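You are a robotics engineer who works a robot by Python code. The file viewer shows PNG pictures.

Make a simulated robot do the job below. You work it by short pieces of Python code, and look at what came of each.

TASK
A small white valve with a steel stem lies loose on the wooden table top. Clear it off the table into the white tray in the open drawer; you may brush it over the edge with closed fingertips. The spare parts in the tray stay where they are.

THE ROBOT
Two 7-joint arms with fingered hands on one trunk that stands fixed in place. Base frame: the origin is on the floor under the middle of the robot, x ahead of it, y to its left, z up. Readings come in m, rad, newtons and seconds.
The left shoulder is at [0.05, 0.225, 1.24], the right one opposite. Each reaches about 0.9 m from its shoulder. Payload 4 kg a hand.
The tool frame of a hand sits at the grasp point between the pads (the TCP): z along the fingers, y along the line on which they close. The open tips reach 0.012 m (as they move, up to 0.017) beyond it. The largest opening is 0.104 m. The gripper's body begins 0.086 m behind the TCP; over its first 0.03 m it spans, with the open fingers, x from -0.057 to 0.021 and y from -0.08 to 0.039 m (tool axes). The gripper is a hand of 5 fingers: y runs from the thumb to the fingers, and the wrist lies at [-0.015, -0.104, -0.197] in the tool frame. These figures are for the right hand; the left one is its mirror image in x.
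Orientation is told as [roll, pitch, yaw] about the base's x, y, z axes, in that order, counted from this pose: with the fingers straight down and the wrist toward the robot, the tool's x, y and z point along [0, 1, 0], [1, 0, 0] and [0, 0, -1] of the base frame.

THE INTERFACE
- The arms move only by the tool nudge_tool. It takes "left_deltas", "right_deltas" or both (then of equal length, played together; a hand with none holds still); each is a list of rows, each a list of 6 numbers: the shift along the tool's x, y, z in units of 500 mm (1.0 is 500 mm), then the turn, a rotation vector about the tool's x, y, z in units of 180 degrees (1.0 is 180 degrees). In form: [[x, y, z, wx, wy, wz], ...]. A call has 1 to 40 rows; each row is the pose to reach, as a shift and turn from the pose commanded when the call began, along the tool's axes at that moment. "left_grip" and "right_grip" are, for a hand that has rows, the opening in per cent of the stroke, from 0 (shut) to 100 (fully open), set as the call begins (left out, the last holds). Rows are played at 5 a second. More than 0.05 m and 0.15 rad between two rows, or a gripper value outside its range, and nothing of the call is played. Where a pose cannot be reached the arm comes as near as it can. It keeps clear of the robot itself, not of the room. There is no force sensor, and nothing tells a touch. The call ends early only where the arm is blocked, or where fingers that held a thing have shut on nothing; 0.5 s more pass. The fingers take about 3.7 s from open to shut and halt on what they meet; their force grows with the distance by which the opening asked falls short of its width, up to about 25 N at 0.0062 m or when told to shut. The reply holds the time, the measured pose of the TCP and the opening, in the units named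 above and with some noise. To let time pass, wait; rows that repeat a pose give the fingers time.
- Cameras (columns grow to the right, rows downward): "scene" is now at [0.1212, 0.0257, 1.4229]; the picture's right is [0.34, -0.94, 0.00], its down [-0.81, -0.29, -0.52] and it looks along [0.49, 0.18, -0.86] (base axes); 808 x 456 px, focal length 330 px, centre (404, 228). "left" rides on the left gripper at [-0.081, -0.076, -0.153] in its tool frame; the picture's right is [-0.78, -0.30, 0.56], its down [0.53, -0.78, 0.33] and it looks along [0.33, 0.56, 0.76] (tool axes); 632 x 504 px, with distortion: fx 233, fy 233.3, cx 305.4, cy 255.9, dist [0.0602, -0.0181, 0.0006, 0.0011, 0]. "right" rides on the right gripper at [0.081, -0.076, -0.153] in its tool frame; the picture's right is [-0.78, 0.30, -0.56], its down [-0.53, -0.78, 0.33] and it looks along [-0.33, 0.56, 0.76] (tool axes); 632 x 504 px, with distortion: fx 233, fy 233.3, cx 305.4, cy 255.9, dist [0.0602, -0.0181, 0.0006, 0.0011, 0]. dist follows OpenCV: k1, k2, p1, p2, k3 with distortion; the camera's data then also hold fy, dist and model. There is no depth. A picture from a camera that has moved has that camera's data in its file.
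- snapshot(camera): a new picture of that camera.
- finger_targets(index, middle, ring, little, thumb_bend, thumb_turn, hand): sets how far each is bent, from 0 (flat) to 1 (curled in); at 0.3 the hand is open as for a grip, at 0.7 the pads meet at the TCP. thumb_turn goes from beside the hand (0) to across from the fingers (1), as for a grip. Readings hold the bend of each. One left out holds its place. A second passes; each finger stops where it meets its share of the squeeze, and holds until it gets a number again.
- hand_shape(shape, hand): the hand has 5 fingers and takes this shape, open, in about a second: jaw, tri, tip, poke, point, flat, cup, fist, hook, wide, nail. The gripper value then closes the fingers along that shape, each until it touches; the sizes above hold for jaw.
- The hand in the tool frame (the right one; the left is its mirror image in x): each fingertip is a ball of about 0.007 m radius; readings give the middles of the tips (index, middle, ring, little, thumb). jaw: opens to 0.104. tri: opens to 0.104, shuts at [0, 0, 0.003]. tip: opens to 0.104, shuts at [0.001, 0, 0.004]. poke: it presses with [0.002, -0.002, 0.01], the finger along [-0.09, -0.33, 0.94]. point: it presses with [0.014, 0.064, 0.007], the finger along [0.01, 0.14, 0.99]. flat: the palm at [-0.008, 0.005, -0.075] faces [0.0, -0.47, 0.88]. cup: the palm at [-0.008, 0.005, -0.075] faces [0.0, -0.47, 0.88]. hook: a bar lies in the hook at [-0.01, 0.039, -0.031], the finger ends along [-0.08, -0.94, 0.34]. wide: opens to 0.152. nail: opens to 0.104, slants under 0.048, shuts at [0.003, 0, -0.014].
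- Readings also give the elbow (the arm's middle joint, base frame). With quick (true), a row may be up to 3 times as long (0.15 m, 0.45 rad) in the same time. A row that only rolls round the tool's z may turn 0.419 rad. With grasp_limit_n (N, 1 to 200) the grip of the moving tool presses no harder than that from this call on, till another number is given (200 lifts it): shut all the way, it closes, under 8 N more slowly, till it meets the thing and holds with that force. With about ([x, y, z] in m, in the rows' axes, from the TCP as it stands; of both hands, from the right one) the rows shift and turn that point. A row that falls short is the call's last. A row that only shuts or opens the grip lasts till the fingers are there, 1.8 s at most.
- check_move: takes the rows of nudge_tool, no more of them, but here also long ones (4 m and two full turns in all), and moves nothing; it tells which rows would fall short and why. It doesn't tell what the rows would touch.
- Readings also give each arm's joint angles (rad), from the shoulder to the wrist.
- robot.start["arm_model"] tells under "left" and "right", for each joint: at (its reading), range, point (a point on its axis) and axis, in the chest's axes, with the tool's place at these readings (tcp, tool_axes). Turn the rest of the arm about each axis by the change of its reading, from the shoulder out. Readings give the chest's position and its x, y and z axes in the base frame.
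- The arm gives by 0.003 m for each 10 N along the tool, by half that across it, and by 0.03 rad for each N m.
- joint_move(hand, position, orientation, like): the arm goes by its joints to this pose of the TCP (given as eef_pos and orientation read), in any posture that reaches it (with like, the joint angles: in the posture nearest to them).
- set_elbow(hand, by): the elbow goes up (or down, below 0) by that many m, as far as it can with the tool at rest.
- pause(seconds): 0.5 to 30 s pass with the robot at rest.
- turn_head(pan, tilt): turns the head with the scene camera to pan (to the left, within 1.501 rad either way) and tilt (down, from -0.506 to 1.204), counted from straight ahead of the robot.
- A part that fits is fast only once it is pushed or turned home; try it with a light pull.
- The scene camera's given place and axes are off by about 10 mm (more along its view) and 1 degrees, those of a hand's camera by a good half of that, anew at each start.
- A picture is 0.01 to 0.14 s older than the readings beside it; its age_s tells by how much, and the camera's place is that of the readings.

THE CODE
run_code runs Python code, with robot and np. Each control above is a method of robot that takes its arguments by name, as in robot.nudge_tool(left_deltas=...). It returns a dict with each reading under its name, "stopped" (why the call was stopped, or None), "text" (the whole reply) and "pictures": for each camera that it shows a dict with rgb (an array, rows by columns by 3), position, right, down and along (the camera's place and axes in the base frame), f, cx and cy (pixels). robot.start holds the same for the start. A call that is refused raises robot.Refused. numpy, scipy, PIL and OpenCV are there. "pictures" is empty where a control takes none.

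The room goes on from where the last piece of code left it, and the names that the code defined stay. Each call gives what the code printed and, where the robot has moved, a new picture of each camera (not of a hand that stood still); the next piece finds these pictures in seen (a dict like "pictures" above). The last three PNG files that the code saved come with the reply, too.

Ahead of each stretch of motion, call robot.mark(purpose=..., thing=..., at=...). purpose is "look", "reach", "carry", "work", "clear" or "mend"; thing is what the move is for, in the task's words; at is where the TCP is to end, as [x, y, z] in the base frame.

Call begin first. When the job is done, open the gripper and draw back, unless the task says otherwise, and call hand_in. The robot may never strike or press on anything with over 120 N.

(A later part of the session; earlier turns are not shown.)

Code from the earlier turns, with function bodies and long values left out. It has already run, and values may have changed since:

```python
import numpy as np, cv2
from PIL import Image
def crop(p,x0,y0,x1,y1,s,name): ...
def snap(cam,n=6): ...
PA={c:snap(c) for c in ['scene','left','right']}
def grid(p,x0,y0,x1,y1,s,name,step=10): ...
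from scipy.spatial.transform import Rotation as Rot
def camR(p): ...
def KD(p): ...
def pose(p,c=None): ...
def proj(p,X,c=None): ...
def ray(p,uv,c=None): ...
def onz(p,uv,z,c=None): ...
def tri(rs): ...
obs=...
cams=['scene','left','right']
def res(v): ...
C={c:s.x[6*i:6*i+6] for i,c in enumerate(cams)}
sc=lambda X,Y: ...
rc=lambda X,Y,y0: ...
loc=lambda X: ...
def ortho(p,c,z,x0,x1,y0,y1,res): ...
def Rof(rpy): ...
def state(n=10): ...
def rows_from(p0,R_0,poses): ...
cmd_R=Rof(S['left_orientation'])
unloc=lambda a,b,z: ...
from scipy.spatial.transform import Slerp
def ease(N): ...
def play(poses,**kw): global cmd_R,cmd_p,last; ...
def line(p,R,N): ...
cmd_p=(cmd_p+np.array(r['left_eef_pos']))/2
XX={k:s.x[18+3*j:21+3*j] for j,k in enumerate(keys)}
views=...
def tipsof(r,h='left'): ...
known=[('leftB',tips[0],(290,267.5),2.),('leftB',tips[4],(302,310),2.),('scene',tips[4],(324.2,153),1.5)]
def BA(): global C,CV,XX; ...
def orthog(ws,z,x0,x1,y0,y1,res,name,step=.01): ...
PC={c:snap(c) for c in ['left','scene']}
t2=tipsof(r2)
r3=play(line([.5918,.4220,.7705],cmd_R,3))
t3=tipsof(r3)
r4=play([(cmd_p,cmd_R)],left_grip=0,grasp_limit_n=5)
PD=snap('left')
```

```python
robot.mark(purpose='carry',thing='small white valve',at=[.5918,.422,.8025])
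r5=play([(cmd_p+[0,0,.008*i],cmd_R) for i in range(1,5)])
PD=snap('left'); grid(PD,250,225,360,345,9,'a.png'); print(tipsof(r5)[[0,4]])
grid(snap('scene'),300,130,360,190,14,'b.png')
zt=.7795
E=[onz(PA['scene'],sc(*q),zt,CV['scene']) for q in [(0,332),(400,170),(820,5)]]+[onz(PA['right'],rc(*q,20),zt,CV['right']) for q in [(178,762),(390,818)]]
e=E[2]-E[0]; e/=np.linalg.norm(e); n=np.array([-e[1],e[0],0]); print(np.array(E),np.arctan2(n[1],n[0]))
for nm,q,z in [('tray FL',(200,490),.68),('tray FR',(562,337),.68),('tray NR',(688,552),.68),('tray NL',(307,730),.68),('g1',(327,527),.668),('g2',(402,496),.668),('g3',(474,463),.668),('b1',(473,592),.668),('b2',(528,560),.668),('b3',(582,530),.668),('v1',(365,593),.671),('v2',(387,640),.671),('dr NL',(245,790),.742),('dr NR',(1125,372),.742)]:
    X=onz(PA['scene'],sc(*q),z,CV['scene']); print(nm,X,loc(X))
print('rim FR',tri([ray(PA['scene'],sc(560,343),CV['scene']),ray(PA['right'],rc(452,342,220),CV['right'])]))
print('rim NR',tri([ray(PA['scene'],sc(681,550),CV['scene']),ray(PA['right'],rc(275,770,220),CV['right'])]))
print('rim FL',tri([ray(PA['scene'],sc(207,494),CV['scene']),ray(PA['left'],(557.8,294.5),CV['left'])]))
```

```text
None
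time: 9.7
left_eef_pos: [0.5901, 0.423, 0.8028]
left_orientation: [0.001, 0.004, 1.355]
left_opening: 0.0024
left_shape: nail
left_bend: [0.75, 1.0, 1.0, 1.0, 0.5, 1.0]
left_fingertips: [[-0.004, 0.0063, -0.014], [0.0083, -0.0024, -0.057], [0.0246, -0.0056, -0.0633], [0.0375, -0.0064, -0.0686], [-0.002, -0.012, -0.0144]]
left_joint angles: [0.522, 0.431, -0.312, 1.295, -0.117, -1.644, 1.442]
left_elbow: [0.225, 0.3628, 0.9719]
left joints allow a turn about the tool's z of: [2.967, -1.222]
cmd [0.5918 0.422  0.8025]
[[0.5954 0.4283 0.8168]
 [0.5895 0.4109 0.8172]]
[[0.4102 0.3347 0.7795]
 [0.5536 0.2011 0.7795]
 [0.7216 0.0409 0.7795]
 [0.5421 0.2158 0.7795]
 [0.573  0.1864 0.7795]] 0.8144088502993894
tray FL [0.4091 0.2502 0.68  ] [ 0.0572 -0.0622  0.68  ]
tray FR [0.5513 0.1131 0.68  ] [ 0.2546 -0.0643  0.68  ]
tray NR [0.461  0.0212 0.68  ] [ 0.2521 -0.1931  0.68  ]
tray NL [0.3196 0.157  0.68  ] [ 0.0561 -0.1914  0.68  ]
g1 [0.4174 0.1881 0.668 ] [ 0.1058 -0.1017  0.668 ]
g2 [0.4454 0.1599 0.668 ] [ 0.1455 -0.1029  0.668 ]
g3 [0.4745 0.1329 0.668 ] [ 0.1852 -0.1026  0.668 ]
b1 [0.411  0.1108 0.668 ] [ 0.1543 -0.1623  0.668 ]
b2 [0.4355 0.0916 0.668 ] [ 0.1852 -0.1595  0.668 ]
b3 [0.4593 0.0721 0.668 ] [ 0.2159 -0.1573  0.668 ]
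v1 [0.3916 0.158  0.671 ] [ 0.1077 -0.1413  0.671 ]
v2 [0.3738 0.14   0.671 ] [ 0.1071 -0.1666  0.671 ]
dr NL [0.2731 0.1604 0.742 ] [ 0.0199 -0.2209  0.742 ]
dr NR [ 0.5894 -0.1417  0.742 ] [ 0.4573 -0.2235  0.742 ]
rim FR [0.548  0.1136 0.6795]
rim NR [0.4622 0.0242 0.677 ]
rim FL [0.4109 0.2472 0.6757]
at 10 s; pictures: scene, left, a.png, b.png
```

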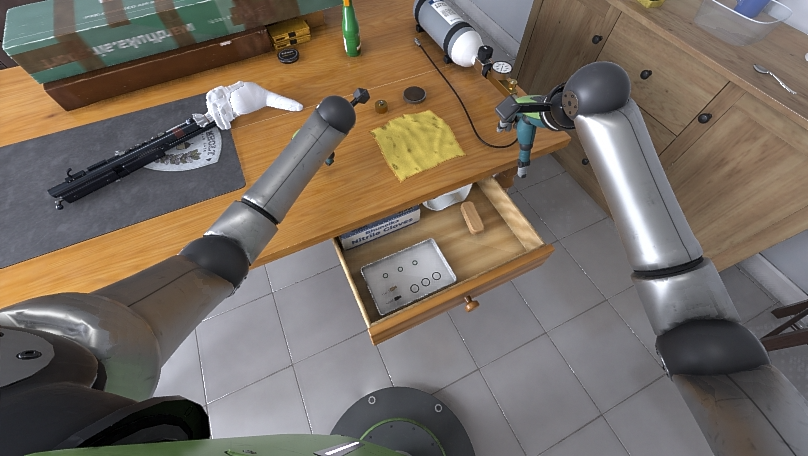

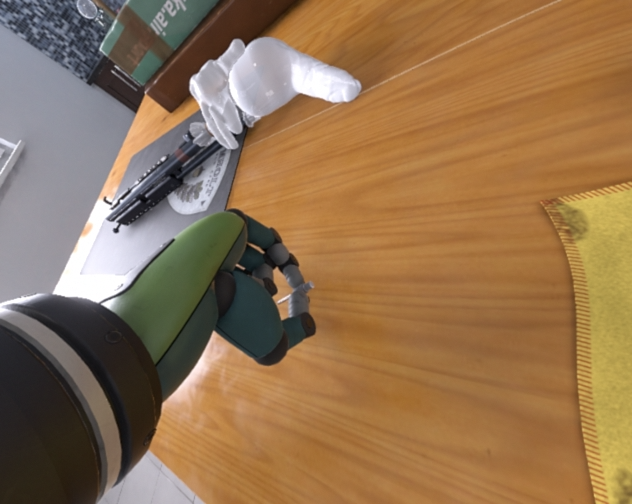

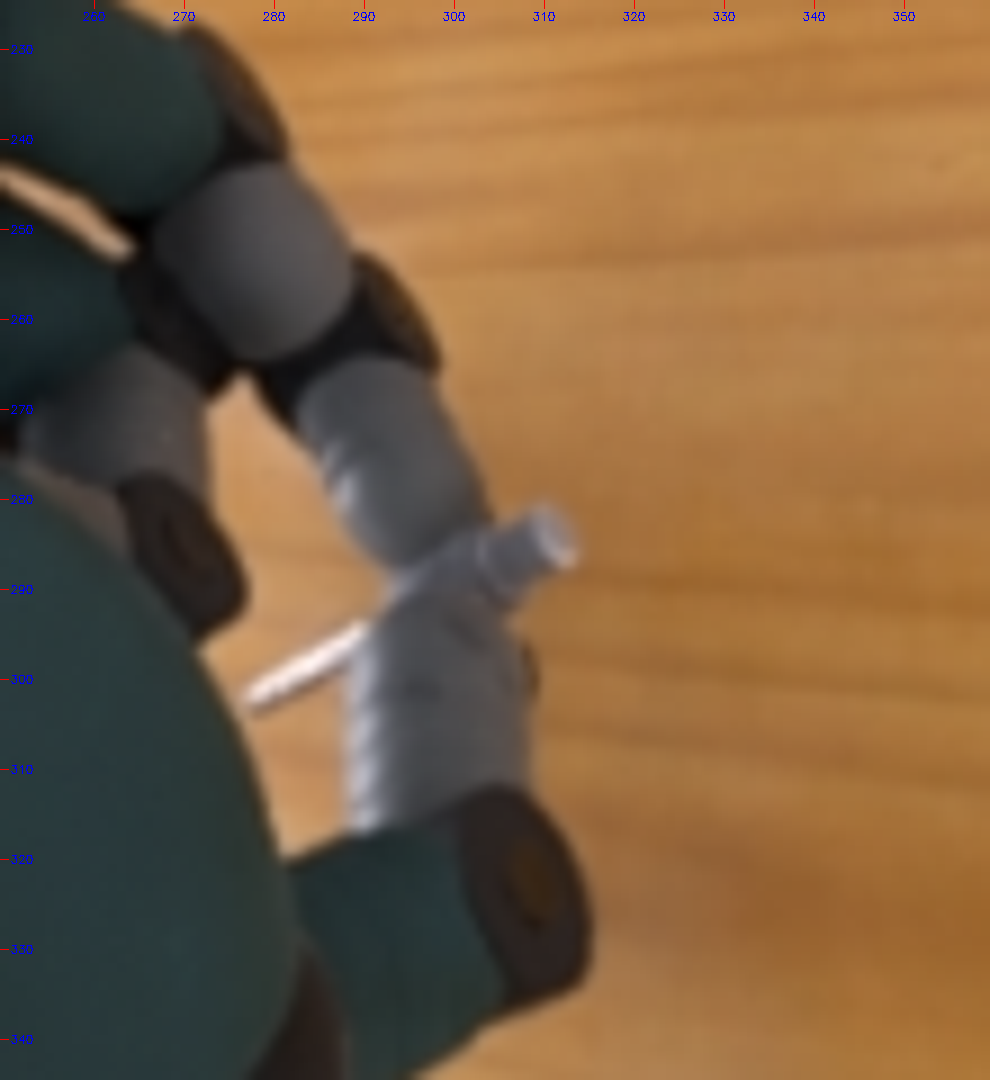

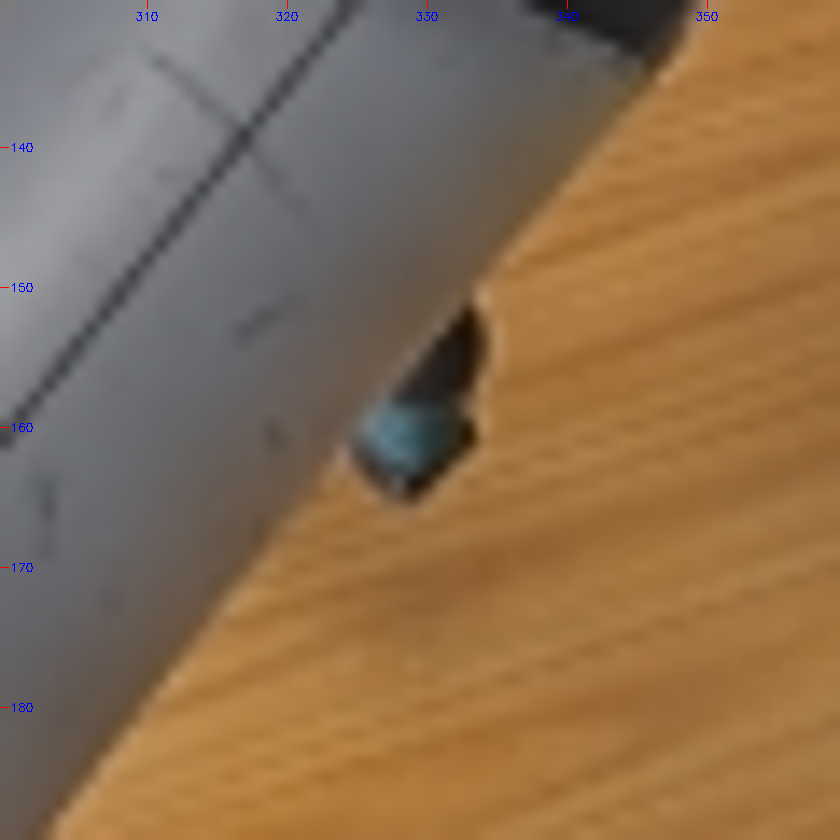

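```python
Rm=Rof(r5['left_orientation']); pm=np.array(r5['left_eef_pos'])
def tool_on_x(uv,x):
    t,d=ray(PD,uv,C['left']); t=Rm.T@(t-pm); d=Rm.T@d; return t+d*(x-t[0])/d[0]
print('thumb knuckle',tool_on_x((308.5,323.5),-.011),'index knuckle',tool_on_x((293.5,259),-.011),'valve',tool_on_x((300,290),-.003),'stem',tool_on_x((277,302.5),.023),'nose',tool_on_x((310.5,284),-.015))
from scipy.interpolate import BSpline
def bpath(ctrl,N,Rend,rot_by=.8):
    ctrl=np.array(ctrl); k=3; m=len(ctrl); kn=np.r_[[0]*k,np.linspace(0,1,m-k+1),[1]*k]
    Q=BSpline(kn,ctrl,k)(np.linspace(0,1,1000)); L=np.r_[0,np.cumsum(np.linalg.norm(np.diff(Q,axis=0),axis=1))]; L/=L[-1]
    sl=Slerp([0,1],Rot.from_matrix([cmd_R,Rend])); out=[]
    for i,t in enumerate(ease(N)):
        a=min(1,(i+1)/N/rot_by); out.append((np.array([np.interp(t,L,Q[:,j]) for j in range(3)]),sl(a*a*(3-2*a)).as_matrix()))
    return out
carry=bpath([cmd_p,unloc(.10,.13,.812),unloc(.18,-.03,.812),unloc(.219,-.112,.80),unloc(.219,-.112,.75),unloc(.219,-.112,.695)],19,Rof([0,0,.83]))
for p,R in carry: print(loc(p))
print(robot.check_move(left_deltas=rows_from(cmd_p,cmd_R,carry+[(unloc(.219,-.112,.658),carry[-1][1])]))['text'])
```

```text
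thumb knuckle [-0.011  -0.0341 -0.022 ] index knuckle [-0.011  0.025 -0.012] valve [-0.003   0.0011 -0.0037] stem [ 0.023   0.0034 -0.0028] nose [-0.015  -0.0007 -0.0059]
[0.0736 0.1851 0.803 ]
[0.0777 0.1765 0.8042]
[0.0843 0.1629 0.8059]
[0.093  0.1451 0.8076]
[0.1036 0.1236 0.8092]
[0.1156 0.0991 0.8103]
[0.1289 0.0723 0.8109]
[0.143  0.0438 0.811 ]
[0.1576 0.0144 0.8106]
[ 0.1723 -0.0153  0.8095]
[ 0.1867 -0.0448  0.8075]
[ 0.2004 -0.073   0.8028]
[ 0.212  -0.0973  0.7905]
[ 0.2175 -0.1088  0.7669]
[ 0.2187 -0.1114  0.7431]
[ 0.219  -0.1119  0.7232]
[ 0.219 -0.112  0.708]
[ 0.219  -0.112   0.6984]
[ 0.219 -0.112  0.695]
every row is in reach
left fingertips at the last pose, as now bent (base frame): [[0.498, 0.105, 0.671], [0.484, 0.107, 0.715], [0.469, 0.116, 0.721], [0.46, 0.124, 0.727], [0.485, 0.093, 0.673]]
at 10 s; pictures: scene
```

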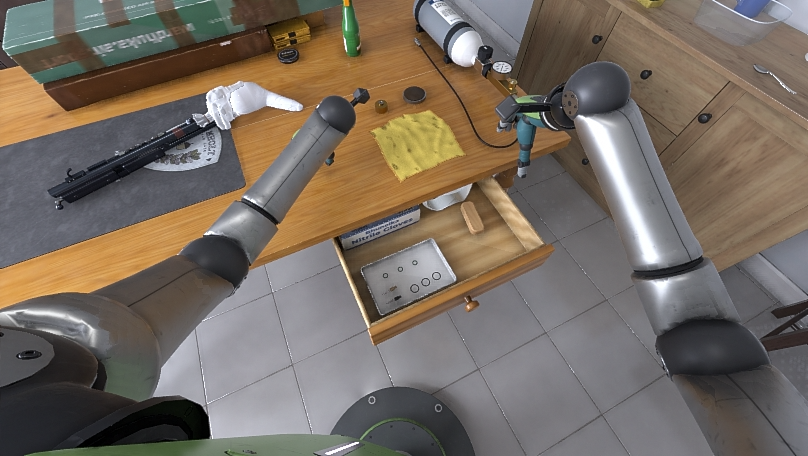

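```python
carry=bpath([cmd_p,unloc(.10,.13,.812),unloc(.175,-.03,.812),unloc(.212,-.112,.803),unloc(.221,-.110,.75),unloc(.221,-.110,.69)],19,Rof([0,0,.97]))
ck=robot.check_move(left_deltas=rows_from(cmd_p,cmd_R,carry))['text']; print(ck)
assert ck.startswith('every row')
robot.mark(purpose='carry',thing='small white valve',at=[float(v) for v in unloc(.221,-.110,.66)])
r6=play(carry)
PE={c:snap(c) for c in cams}
grid(PE['left'],200,190,420,420,5,'a.png'); grid(PE['right'],0,220,200,460,4,'b.png'); grid(PE['scene'],340,200,490,330,7,'c.png')
```

```text
every row is in reach
left fingertips at the last pose, as now bent (base frame): [[0.501, 0.106, 0.703], [0.486, 0.106, 0.747], [0.47, 0.113, 0.753], [0.461, 0.12, 0.759], [0.489, 0.093, 0.705]]
None
time: 13.8
left_eef_pos: [0.4949, 0.1041, 0.6902]
left_orientation: [0.003, 0.001, 0.975]
left_opening: 0.0029
left_shape: nail
left_bend: [0.76, 1.0, 1.0, 1.0, 0.5, 1.0]
left_fingertips: [[-0.0044, 0.0058, -0.0135], [0.0083, -0.0024, -0.057], [0.0243, -0.0047, -0.0644], [0.0375, -0.0064, -0.0686], [-0.0031, -0.0117, -0.0157]]
left_joint angles: [0.323, 0.087, -0.775, 1.377, -0.356, -1.641, 1.686]
left_elbow: [0.1717, 0.2419, 0.9124]
left joints allow a turn about the tool's z of: [4.538, -0.698]
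cmd [0.4955 0.103  0.69  ]
at 14 s; pictures: scene, left, a.png, b.png, c.png
```

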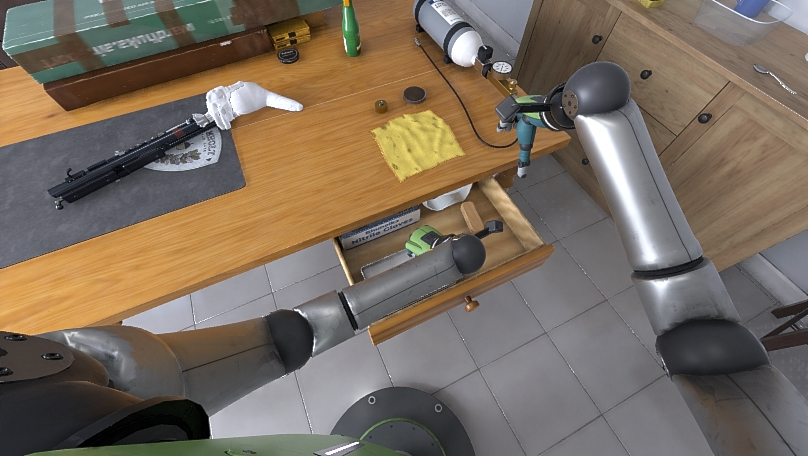

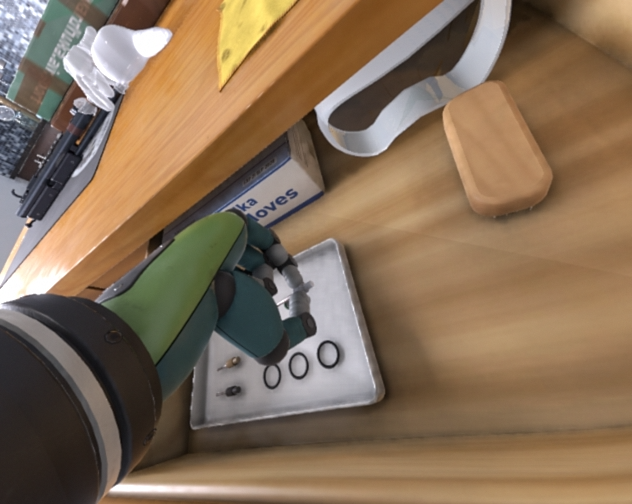

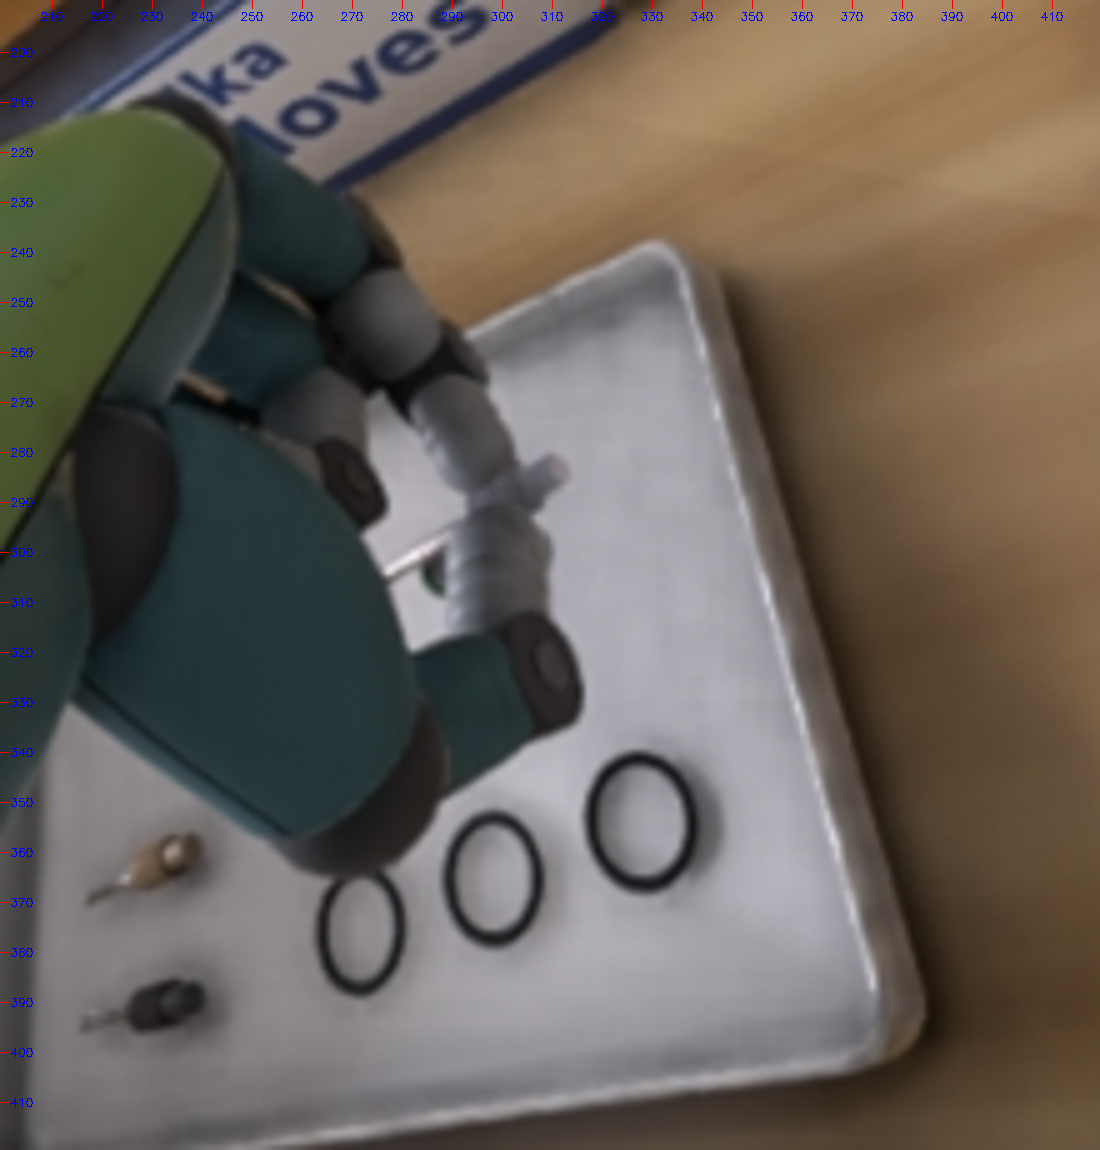

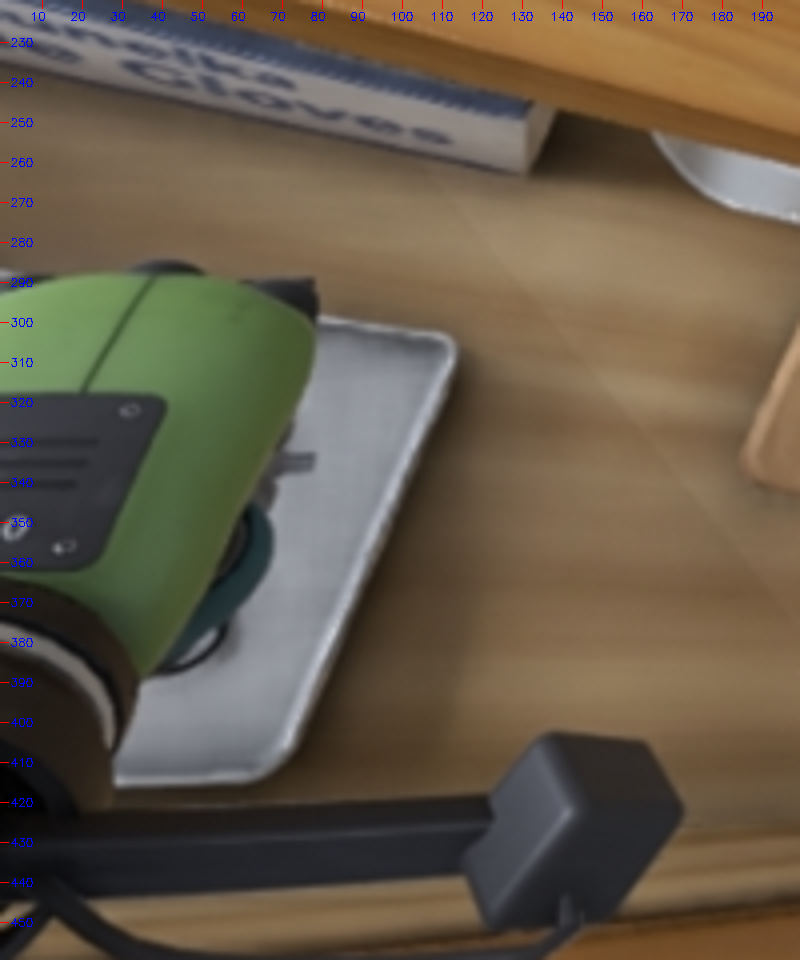

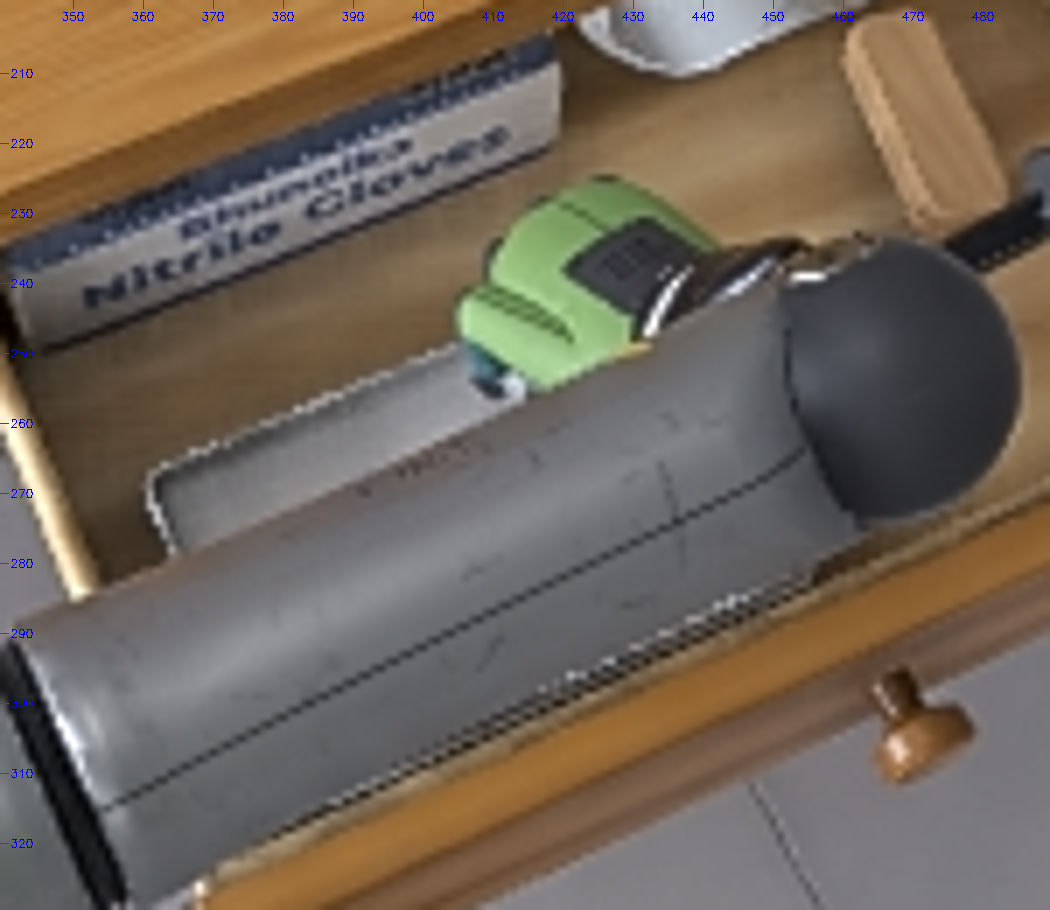

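```python
views['leftE']=(PE['left'],'left')
obs['b3']['leftE']=(327.7,353.9); obs['b2']={'scene':sc(528,560),'leftE':(298.3,365.1)}; obs['b1']={'scene':sc(473,592),'leftE':(271.7,375.7)}
obs['boxr']['leftE']=(324,190.5); obs['cnl']['leftE']=(219.5,90)
obs['rimFR']={'scene':sc(558,343),'right':rc(450,343,220),'leftE':(331.5,238.7)}
obs['nose']={'leftE':(310.3,283.5),'right':(78,334.8)}
BA()
for k in ['b1','b2','b3','g3','rimFR','nose']: print(k,loc(XX[k]))
Rm=Rof(r6['left_orientation']); pm=np.array(r6['left_eef_pos']); print('tcp',loc(pm),'nose tool',Rm.T@(XX['nose']-pm))
for nm,q in [('body',(-.003,-.002,-.01)),('stem',(.023,0,-.007)),('thumb kn',(-.003,-.038,-.02)),('index kn',(-.003,.027,-.017))]: print(nm,loc(pm+Rm@np.array(q)))
for uv in [(300,253),(345,275),(370,370)]: print('rim',loc(onz(PE['left'],uv,XX['rimFR'][2],CV['leftE'])))
```

```text
{'scene': array([-0.0017, -0.008 ,  0.019 ,  0.0019, -0.0052, -0.0138]), 'left': array([ 0.0021,  0.0004, -0.011 , -0.0099,  0.0012,  0.0035]), 'right': array([ 0.0016,  0.0002, -0.0064,  0.0063,  0.0006, -0.0015])} 16.09915844264137
vtip [0.6062 0.4172 0.7859] [0.001  0.0013 0.002 ] [[0.5, 0.0], [0.5, 0.4], [0.0, -0.2], [-0.3, -0.3], [0.1, -0.0]]
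vstem [0.5698 0.4284 0.7811] [0.0011 0.0013 0.002 ] [[-0.5, -0.1], [-0.0, -0.1], [0.1, 0.1]]
vbody [0.5948 0.4212 0.7838] [0.001  0.0013 0.002 ] [[0.4, -0.2], [0.2, 0.3], [-0.0, -0.1], [-0.1, -0.1]]
A [0.6569 0.2534 0.7815] [0.0013 0.0016 0.0023] [[-0.0, -0.2], [-0.0, 0.0], [-0.0, 0.1]]
B [0.7216 0.239  0.7814] [0.0017 0.0016 0.0025] [[-0.1, 0.2], [0.1, 0.2], [0.2, -0.3]]
C [0.6694 0.2001 0.7814] [0.0014 0.0016 0.0024] [[-0.1, -0.1], [-0.0, -0.0], [-0.0, 0.1]]
cnl [0.6154 0.2221 0.7792] [0.0011 0.0016 0.0022] [[0.2, 0.0], [-0.0, -0.1], [-0.0, -0.1], [0.0, 0.1]]
cfl [0.7469 0.3676 0.7797] [0.0015 0.0014 0.0024] [[-1.2, 0.9], [-0.8, -0.2], [-0.4, -0.0], [0.3, 0.2], [0.1, -0.0]]
cnr [0.7591 0.0957 0.7822] [0.0074 0.0025 0.0096] [[0.0, 0.0], [-0.0, -0.0]]
brass [0.8426 0.3672 0.8062] [0.0025 0.0019 0.0027] [[0.0, 0.1], [-0.0, -0.0], [0.1, -0.1]]
knot [0.571  0.1991 0.7798] [0.0011 0.0016 0.0023] [[0.1, 0.2], [0.1, -0.2]]
g1 [0.4189 0.187  0.6661] [0.0016 0.0019 0.0045] [[0.1, -0.1], [-0.0, 0.1]]
g3 [0.4755 0.1319 0.6677] [0.0013 0.0019 0.0041] [[-0.1, -0.1], [0.0, 0.1]]
b3 [0.4606 0.071  0.6658] [0.0013 0.0017 0.003 ] [[-0.2, 0.1], [0.3, -0.1], [-0.2, 0.2]]
boxl [0.4483 0.3065 0.6656] [0.0021 0.0017 0.0055] [[0.4, -0.5], [-0.1, 0.4]]
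boxr [0.5963 0.161  0.6678] [0.0012 0.0016 0.0024] [[-0.1, 0.3], [-0.2, -0.5], [0.4, 0.4], [-0.4, 0.3]]
dfr [ 0.5871 -0.1674  0.7419] [0.0021 0.0029 0.0051] [[0.4, -0.1], [-0.2, -0.1]]
knot2 [0.6245 0.2888 0.7795] [0.0011 0.0014 0.002 ] [[0.0, 0.0], [0.1, 0.0], [0.2, -0.1], [-0.1, -0.1]]
b2 [0.4369 0.09   0.6663] [0.0015 0.0019 0.003 ] [[0.0, 0.0], [-0.0, -0.0]]
b1 [0.4123 0.1094 0.6662] [0.0015 0.002  0.0028] [[-0.0, -0.0], [0.0, 0.0]]
rimFR [0.5487 0.1127 0.6794] [0.0012 0.0019 0.0029] [[0.0, -0.0], [0.1, -0.0], [-0.0, 0.1]]
nose [0.5061 0.0936 0.7021] [0.0011 0.002  0.0029] [[0.2, -0.4], [-0.4, 0.3]]
leftB [ 0.1177 -0.1092]
leftB [-0.2597 -0.6291]
scene [ 0.5726 -0.9791]
leftC [-0.0538 -0.0468]
leftC [-0.4447 -0.7395]
b1 [ 0.1561 -0.1624  0.6662]
b2 [ 0.1873 -0.1596  0.6663]
b3 [ 0.2176 -0.1572  0.6658]
g3 [ 0.1866 -0.1027  0.6677]
rimFR [ 0.253  -0.0664  0.6794]
nose [ 0.2352 -0.1095  0.7021]
tcp [ 0.2198 -0.1096  0.6902] nose tool [-0.0151 -0.0024 -0.0119]
body [ 0.2231 -0.1111  0.7002]
stem [ 0.1972 -0.1133  0.6973]
thumb kn [ 0.2289 -0.1466  0.7102]
index kn [ 0.2185 -0.0824  0.7072]
rim [ 0.2175 -0.0646  0.6794]
rim [ 0.256  -0.1044  0.6794]
rim [ 0.2544 -0.1748  0.6794]
at 14 s; pictures: none, as the robot has not moved
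```

```python
r7=play(line(unloc(.223,-.1085,.6597),cmd_R,6))
PF={c:snap(c) for c in ['left','right']}
grid(PF['left'],250,200,390,380,6,'a.png')
```

```text
None
time: 15.4
left_eef_pos: [0.4966, 0.1031, 0.6598]
left_orientation: [0.002, 0.001, 0.975]
left_opening: 0.0034
left_shape: nail
left_bend: [0.76, 1.0, 1.0, 1.0, 0.5, 1.0]
left_fingertips: [[-0.0044, 0.0058, -0.0135], [0.0083, -0.0024, -0.057], [0.0243, -0.0047, -0.0644], [0.0375, -0.0064, -0.0686], [-0.0031, -0.0117, -0.0157]]
left_joint angles: [0.325, 0.063, -0.777, 1.26, -0.372, -1.55, 1.726]
left_elbow: [0.1775, 0.2346, 0.913]
left joints allow a turn about the tool's z of: [1.92, -0.698]
cmd [0.4979 0.1027 0.6597]
at 15 s; pictures: scene, left, a.png
```

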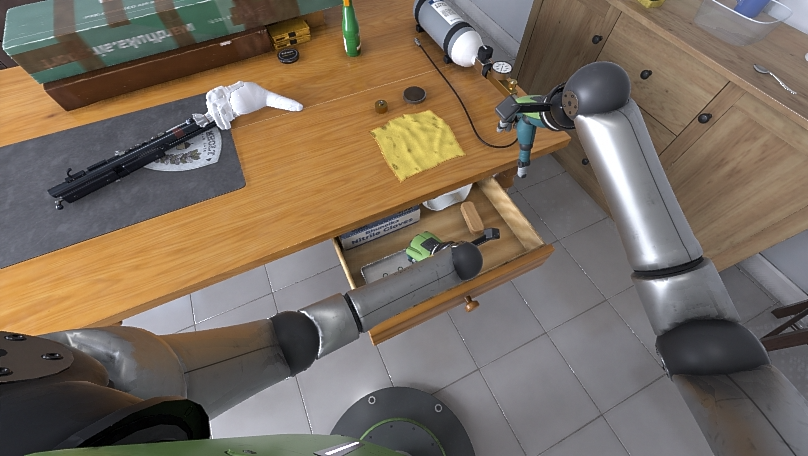

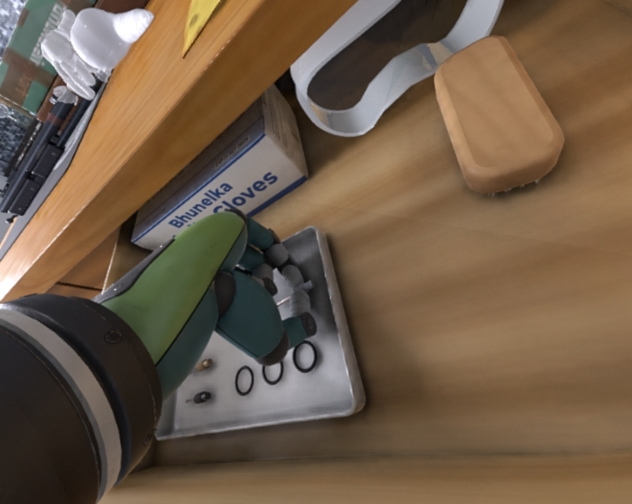

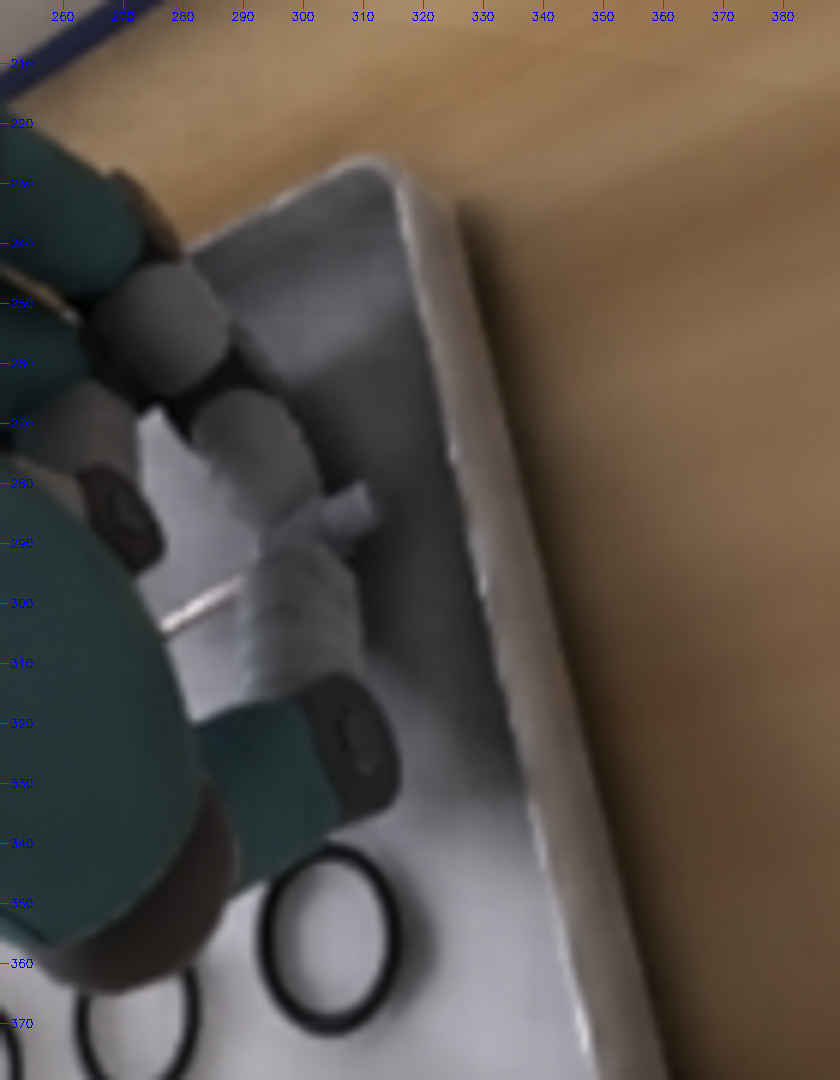

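```python
views['leftF']=(PF['left'],'left')
obs['b3']['leftF']=(250+330/6-.5,200+939/6-.5); obs['rimFR']['leftF']=(250+378/6-.5,200+162/6-.5); obs['b1']['leftF']=(244.2,380.5); obs['boxr']['leftF']=(308,178.5); obs['cnl']['leftF']=(183.5,58)
BA()
grid(PF['left'],260,265,330,335,12,'a.png')
```

```text
{'scene': array([-0.0015, -0.0084,  0.0182,  0.0014, -0.0049, -0.015 ]), 'left': array([ 0.0019,  0.0004, -0.0111, -0.0102,  0.002 ,  0.0028]), 'right': array([ 0.002 ,  0.0002, -0.0067,  0.0066,  0.0013, -0.0029])} 21.674924136672985
vtip [0.6062 0.4171 0.7858] [0.001  0.0013 0.002 ] [[0.5, 0.0], [0.5, 0.4], [0.0, -0.2], [-0.2, -0.2], [0.1, 0.0]]
vstem [0.5698 0.4283 0.7811] [0.0011 0.0013 0.002 ] [[-0.5, -0.1], [-0.0, -0.1], [0.1, 0.1]]
vbody [0.5948 0.4211 0.7838] [0.001  0.0013 0.002 ] [[0.4, -0.2], [0.2, 0.3], [-0.0, -0.1], [-0.1, -0.1]]
A [0.6571 0.2532 0.7814] [0.0013 0.0016 0.0023] [[-0.0, -0.2], [-0.0, 0.0], [-0.1, 0.1]]
B [0.7219 0.2389 0.7814] [0.0016 0.0016 0.0025] [[-0.1, 0.2], [0.1, 0.1], [0.2, -0.2]]
C [0.6697 0.1999 0.7814] [0.0014 0.0016 0.0024] [[-0.1, -0.1], [-0.0, -0.1], [-0.1, 0.2]]
cnl [0.6156 0.2218 0.7795] [0.001  0.0015 0.0021] [[0.2, -0.0], [0.1, -0.3], [-0.1, -0.2], [-0.4, -0.2], [0.4, 0.4]]
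cfl [0.7471 0.3676 0.7797] [0.0014 0.0014 0.0024] [[-1.2, 0.9], [-0.8, -0.2], [-0.4, -0.0], [0.3, 0.2], [0.1, -0.0]]
cnr [0.7598 0.0955 0.7821] [0.0074 0.0025 0.0096] [[-0.0, -0.0], [0.0, 0.0]]
brass [0.8427 0.3672 0.8063] [0.0025 0.0019 0.0026] [[0.0, 0.1], [-0.0, -0.0], [0.0, -0.0]]
knot [0.5712 0.1988 0.7797] [0.0011 0.0016 0.0023] [[0.1, 0.2], [0.1, -0.2]]
g1 [0.419  0.1865 0.6657] [0.0016 0.0019 0.0044] [[0.1, -0.1], [-0.0, 0.1]]
g3 [0.4757 0.1313 0.6676] [0.0012 0.0019 0.0041] [[-0.1, -0.1], [0.0, 0.1]]
b3 [0.4609 0.0703 0.666 ] [0.0011 0.0017 0.0026] [[-0.2, 0.1], [0.2, -0.1], [-0.1, 0.1], [-0.0, 0.0]]
boxl [0.4484 0.3062 0.6651] [0.0021 0.0017 0.0055] [[0.4, -0.5], [-0.1, 0.4]]
boxr [0.5966 0.1605 0.6664] [0.0011 0.0016 0.0022] [[-0.1, 0.5], [-0.4, -0.1], [0.4, 0.7], [0.4, 1.0], [-0.7, -1.0]]
dfr [ 0.5878 -0.1682  0.7422] [0.002  0.0028 0.005 ] [[0.4, -0.1], [-0.2, -0.1]]
knot2 [0.6246 0.2886 0.7795] [0.0011 0.0014 0.002 ] [[0.0, 0.0], [0.1, -0.0], [0.2, -0.1], [-0.1, -0.1]]
b2 [0.4371 0.0894 0.6663] [0.0014 0.0019 0.0029] [[-0.0, -0.0], [0.0, 0.0]]
b1 [0.4126 0.1087 0.6666] [0.0014 0.0019 0.0025] [[0.0, -0.1], [-0.2, 0.1], [0.2, -0.1]]
rimFR [0.5494 0.1123 0.6788] [0.0011 0.0019 0.0026] [[0.0, -0.1], [0.4, -0.2], [0.4, -0.2], [-0.5, 0.5]]
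nose [0.5064 0.093  0.7023] [0.001  0.0019 0.0029] [[0.3, -0.5], [-0.5, 0.4]]
leftB [ 0.1195 -0.1591]
leftB [-0.269 -0.703]
scene [ 0.5461 -0.9973]
leftC [-0.0999 -0.122 ]
leftC [-0.5056 -0.8413]
at 15 s; pictures: a.png
```

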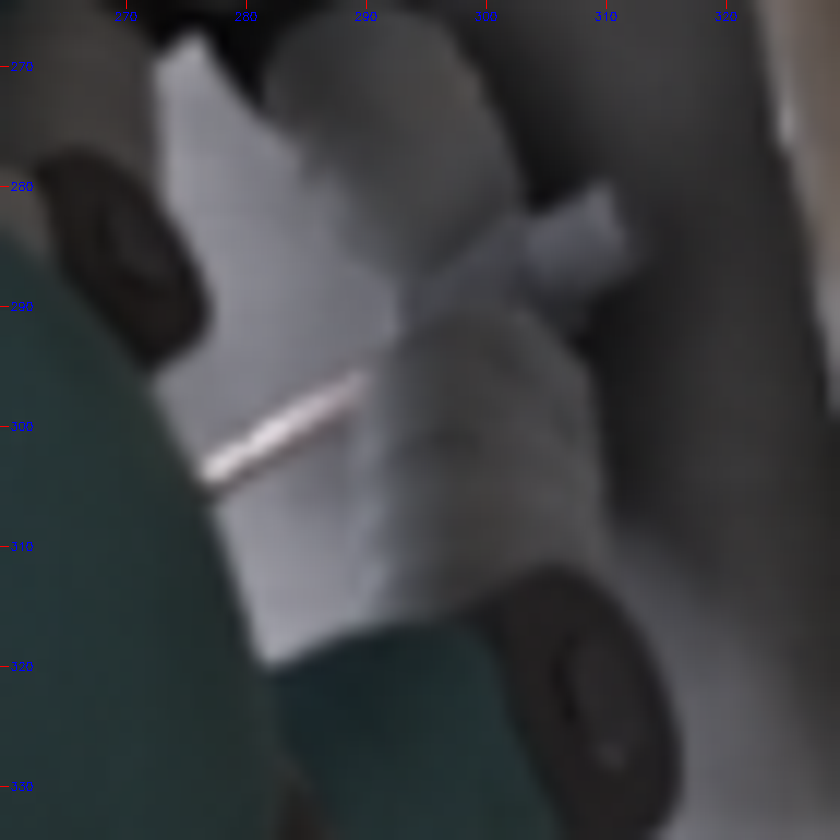

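```python
robot.mark(purpose='clear',thing='small white valve',at=[float(v) for v in cmd_p])
r8=play([(cmd_p,cmd_R)],left_grip=16)
PG={c:snap(c) for c in ['left']}
grid(PG['left'],250,200,390,380,6,'a.png')
back=bpath([cmd_p,cmd_p+[0,0,.05],cmd_p+[0,0,.12],unloc(.16,-.09,.86),[.42,.30,.93]],14,Rof([0,0,.6]),1.)
# keep the turn out of the first rows, while the tips are beside the valve
sl=Slerp([0,1],Rot.from_matrix([cmd_R,Rof([0,0,.6])]))
back=[(p,sl((lambda a:a*a*(3-2*a))(np.clip((i-2)/11,0,1))).as_matrix()) for i,(p,R) in enumerate(back)]
for p,R in back: print(loc(p))
print(robot.check_move(left_deltas=rows_from(cmd_p,cmd_R,back))['text'])
```

```text
None
time: 16.9
left_eef_pos: [0.4966, 0.1033, 0.6598]
left_orientation: [0.002, 0.001, 0.975]
left_opening: 0.0173
left_shape: nail
left_bend: [0.73, 0.93, 0.97, 0.98, 0.5, 1.0]
left_fingertips: [[-0.0027, 0.0159, -0.0141], [0.0087, -0.0036, -0.0488], [0.0252, -0.0059, -0.0582], [0.037, -0.0066, -0.0632], [-0.0035, -0.0172, -0.0145]]
left_joint angles: [0.325, 0.063, -0.777, 1.26, -0.37, -1.55, 1.726]
left_elbow: [0.1775, 0.2346, 0.913]
left joints allow a turn about the tool's z of: [1.92, -0.698]
cmd [0.4979 0.1027 0.6597]
[ 0.223  -0.1085  0.6652]
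[ 0.223  -0.1085  0.6805]
[ 0.2225 -0.1083  0.704 ]
[ 0.2201 -0.1076  0.734 ]
[ 0.2125 -0.1054  0.768 ]
[ 0.197  -0.1007  0.8026]
[ 0.173  -0.0913  0.833 ]
[ 0.1449 -0.0784  0.8581]
[ 0.1162 -0.0642  0.879 ]
[ 0.0892 -0.0501  0.8964]
[ 0.0658 -0.0376  0.9105]
[ 0.0473 -0.0275  0.921 ]
[ 0.0352 -0.0209  0.9276]
[ 0.0309 -0.0185  0.93  ]
every row is in reach
left fingertips at the last pose, as now bent (base frame): [[0.434, 0.307, 0.944], [0.411, 0.305, 0.978], [0.4, 0.318, 0.988], [0.392, 0.327, 0.994], [0.407, 0.289, 0.945]]
at 17 s; pictures: scene, left, a.png
```

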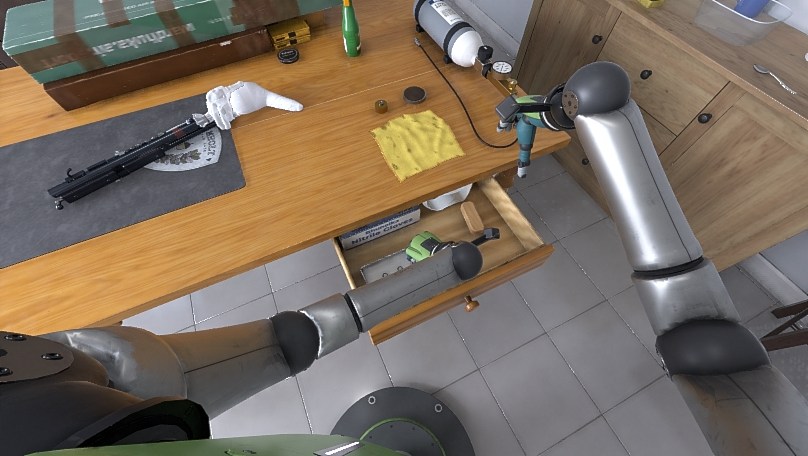

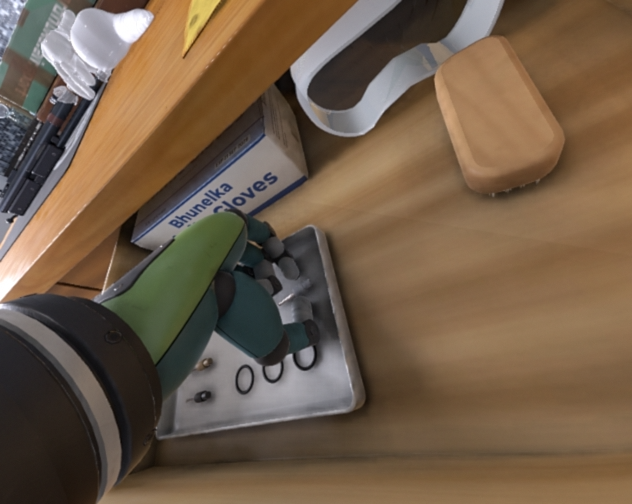

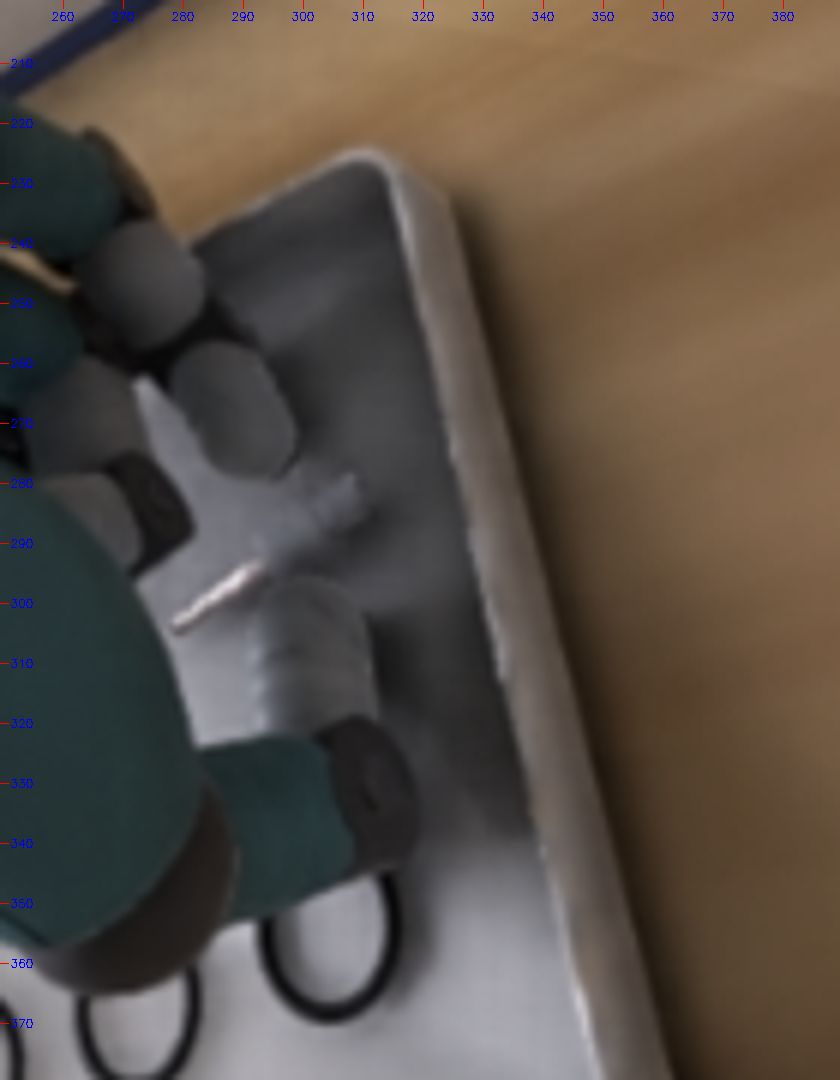

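```python
robot.mark(purpose='clear',thing='small white valve',at=[.40,.34,.94])
r9=play(line(cmd_p+[0,0,.035],cmd_R,4))
if r9['stopped'] is None:
    back=bpath([cmd_p,cmd_p+[0,0,.04],cmd_p+[0,0,.09],unloc(.16,-.09,.86),[.40,.34,.94]],14,Rof([0,0,.6]),1.)
    r10=play(back,left_grip=100)
PH={c:snap(c) for c in cams}
def cr(p,b,s): return np.array(Image.fromarray(p['rgb']).crop(b).resize(((b[2]-b[0])*s,(b[3]-b[1])*s),Image.BICUBIC))
Image.fromarray(np.hstack([cr(q['scene'],(350,225,470,325),6) for q in (PA,PH)])).save('a.png')
Image.fromarray(np.hstack([cr(q['right'],(0,270,140,430),5) for q in (PA,PH)])).save('b.png')
```

```text
None
time: 18.1
left_eef_pos: [0.4974, 0.1029, 0.6957]
left_orientation: [0.001, -0.001, 0.976]
left_opening: 0.017
left_shape: nail
left_bend: [0.73, 0.93, 0.95, 0.96, 0.5, 1.0]
left_fingertips: [[-0.0027, 0.0159, -0.0141], [0.0078, -0.0036, -0.0468], [0.0247, -0.0069, -0.0554], [0.0362, -0.0077, -0.0617], [-0.0035, -0.0172, -0.0145]]
left_joint angles: [0.323, 0.077, -0.759, 1.379, -0.367, -1.644, 1.67]
left_elbow: [0.1729, 0.2379, 0.9135]
left joints allow a turn about the tool's z of: [4.538, -0.698]
cmd [0.4979 0.1027 0.6947]
None
time: 21.3
left_eef_pos: [0.3993, 0.34, 0.9401]
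left_orientation: [-0.003, -0.001, 0.604]
left_opening: 0.1042
left_shape: nail
left_bend: [0.3, 0.93, 0.95, 0.96, 0.3, 0.97]
left_fingertips: [[0.0, 0.0581, 0.0018], [0.0078, -0.0036, -0.0468], [0.0247, -0.0069, -0.0554], [0.0362, -0.0077, -0.0617], [-0.0004, -0.0601, 0.0029]]
left_joint angles: [-0.012, 0.82, -0.101, 2.407, 0.309, -1.796, 1.1]
left_elbow: [0.0676, 0.4788, 0.9991]
left joints allow a turn about the tool's z of: [4.538, -0.349]
cmd [0.4  0.34 0.94]
at 21 s; pictures: scene, left, a.png, b.png
```

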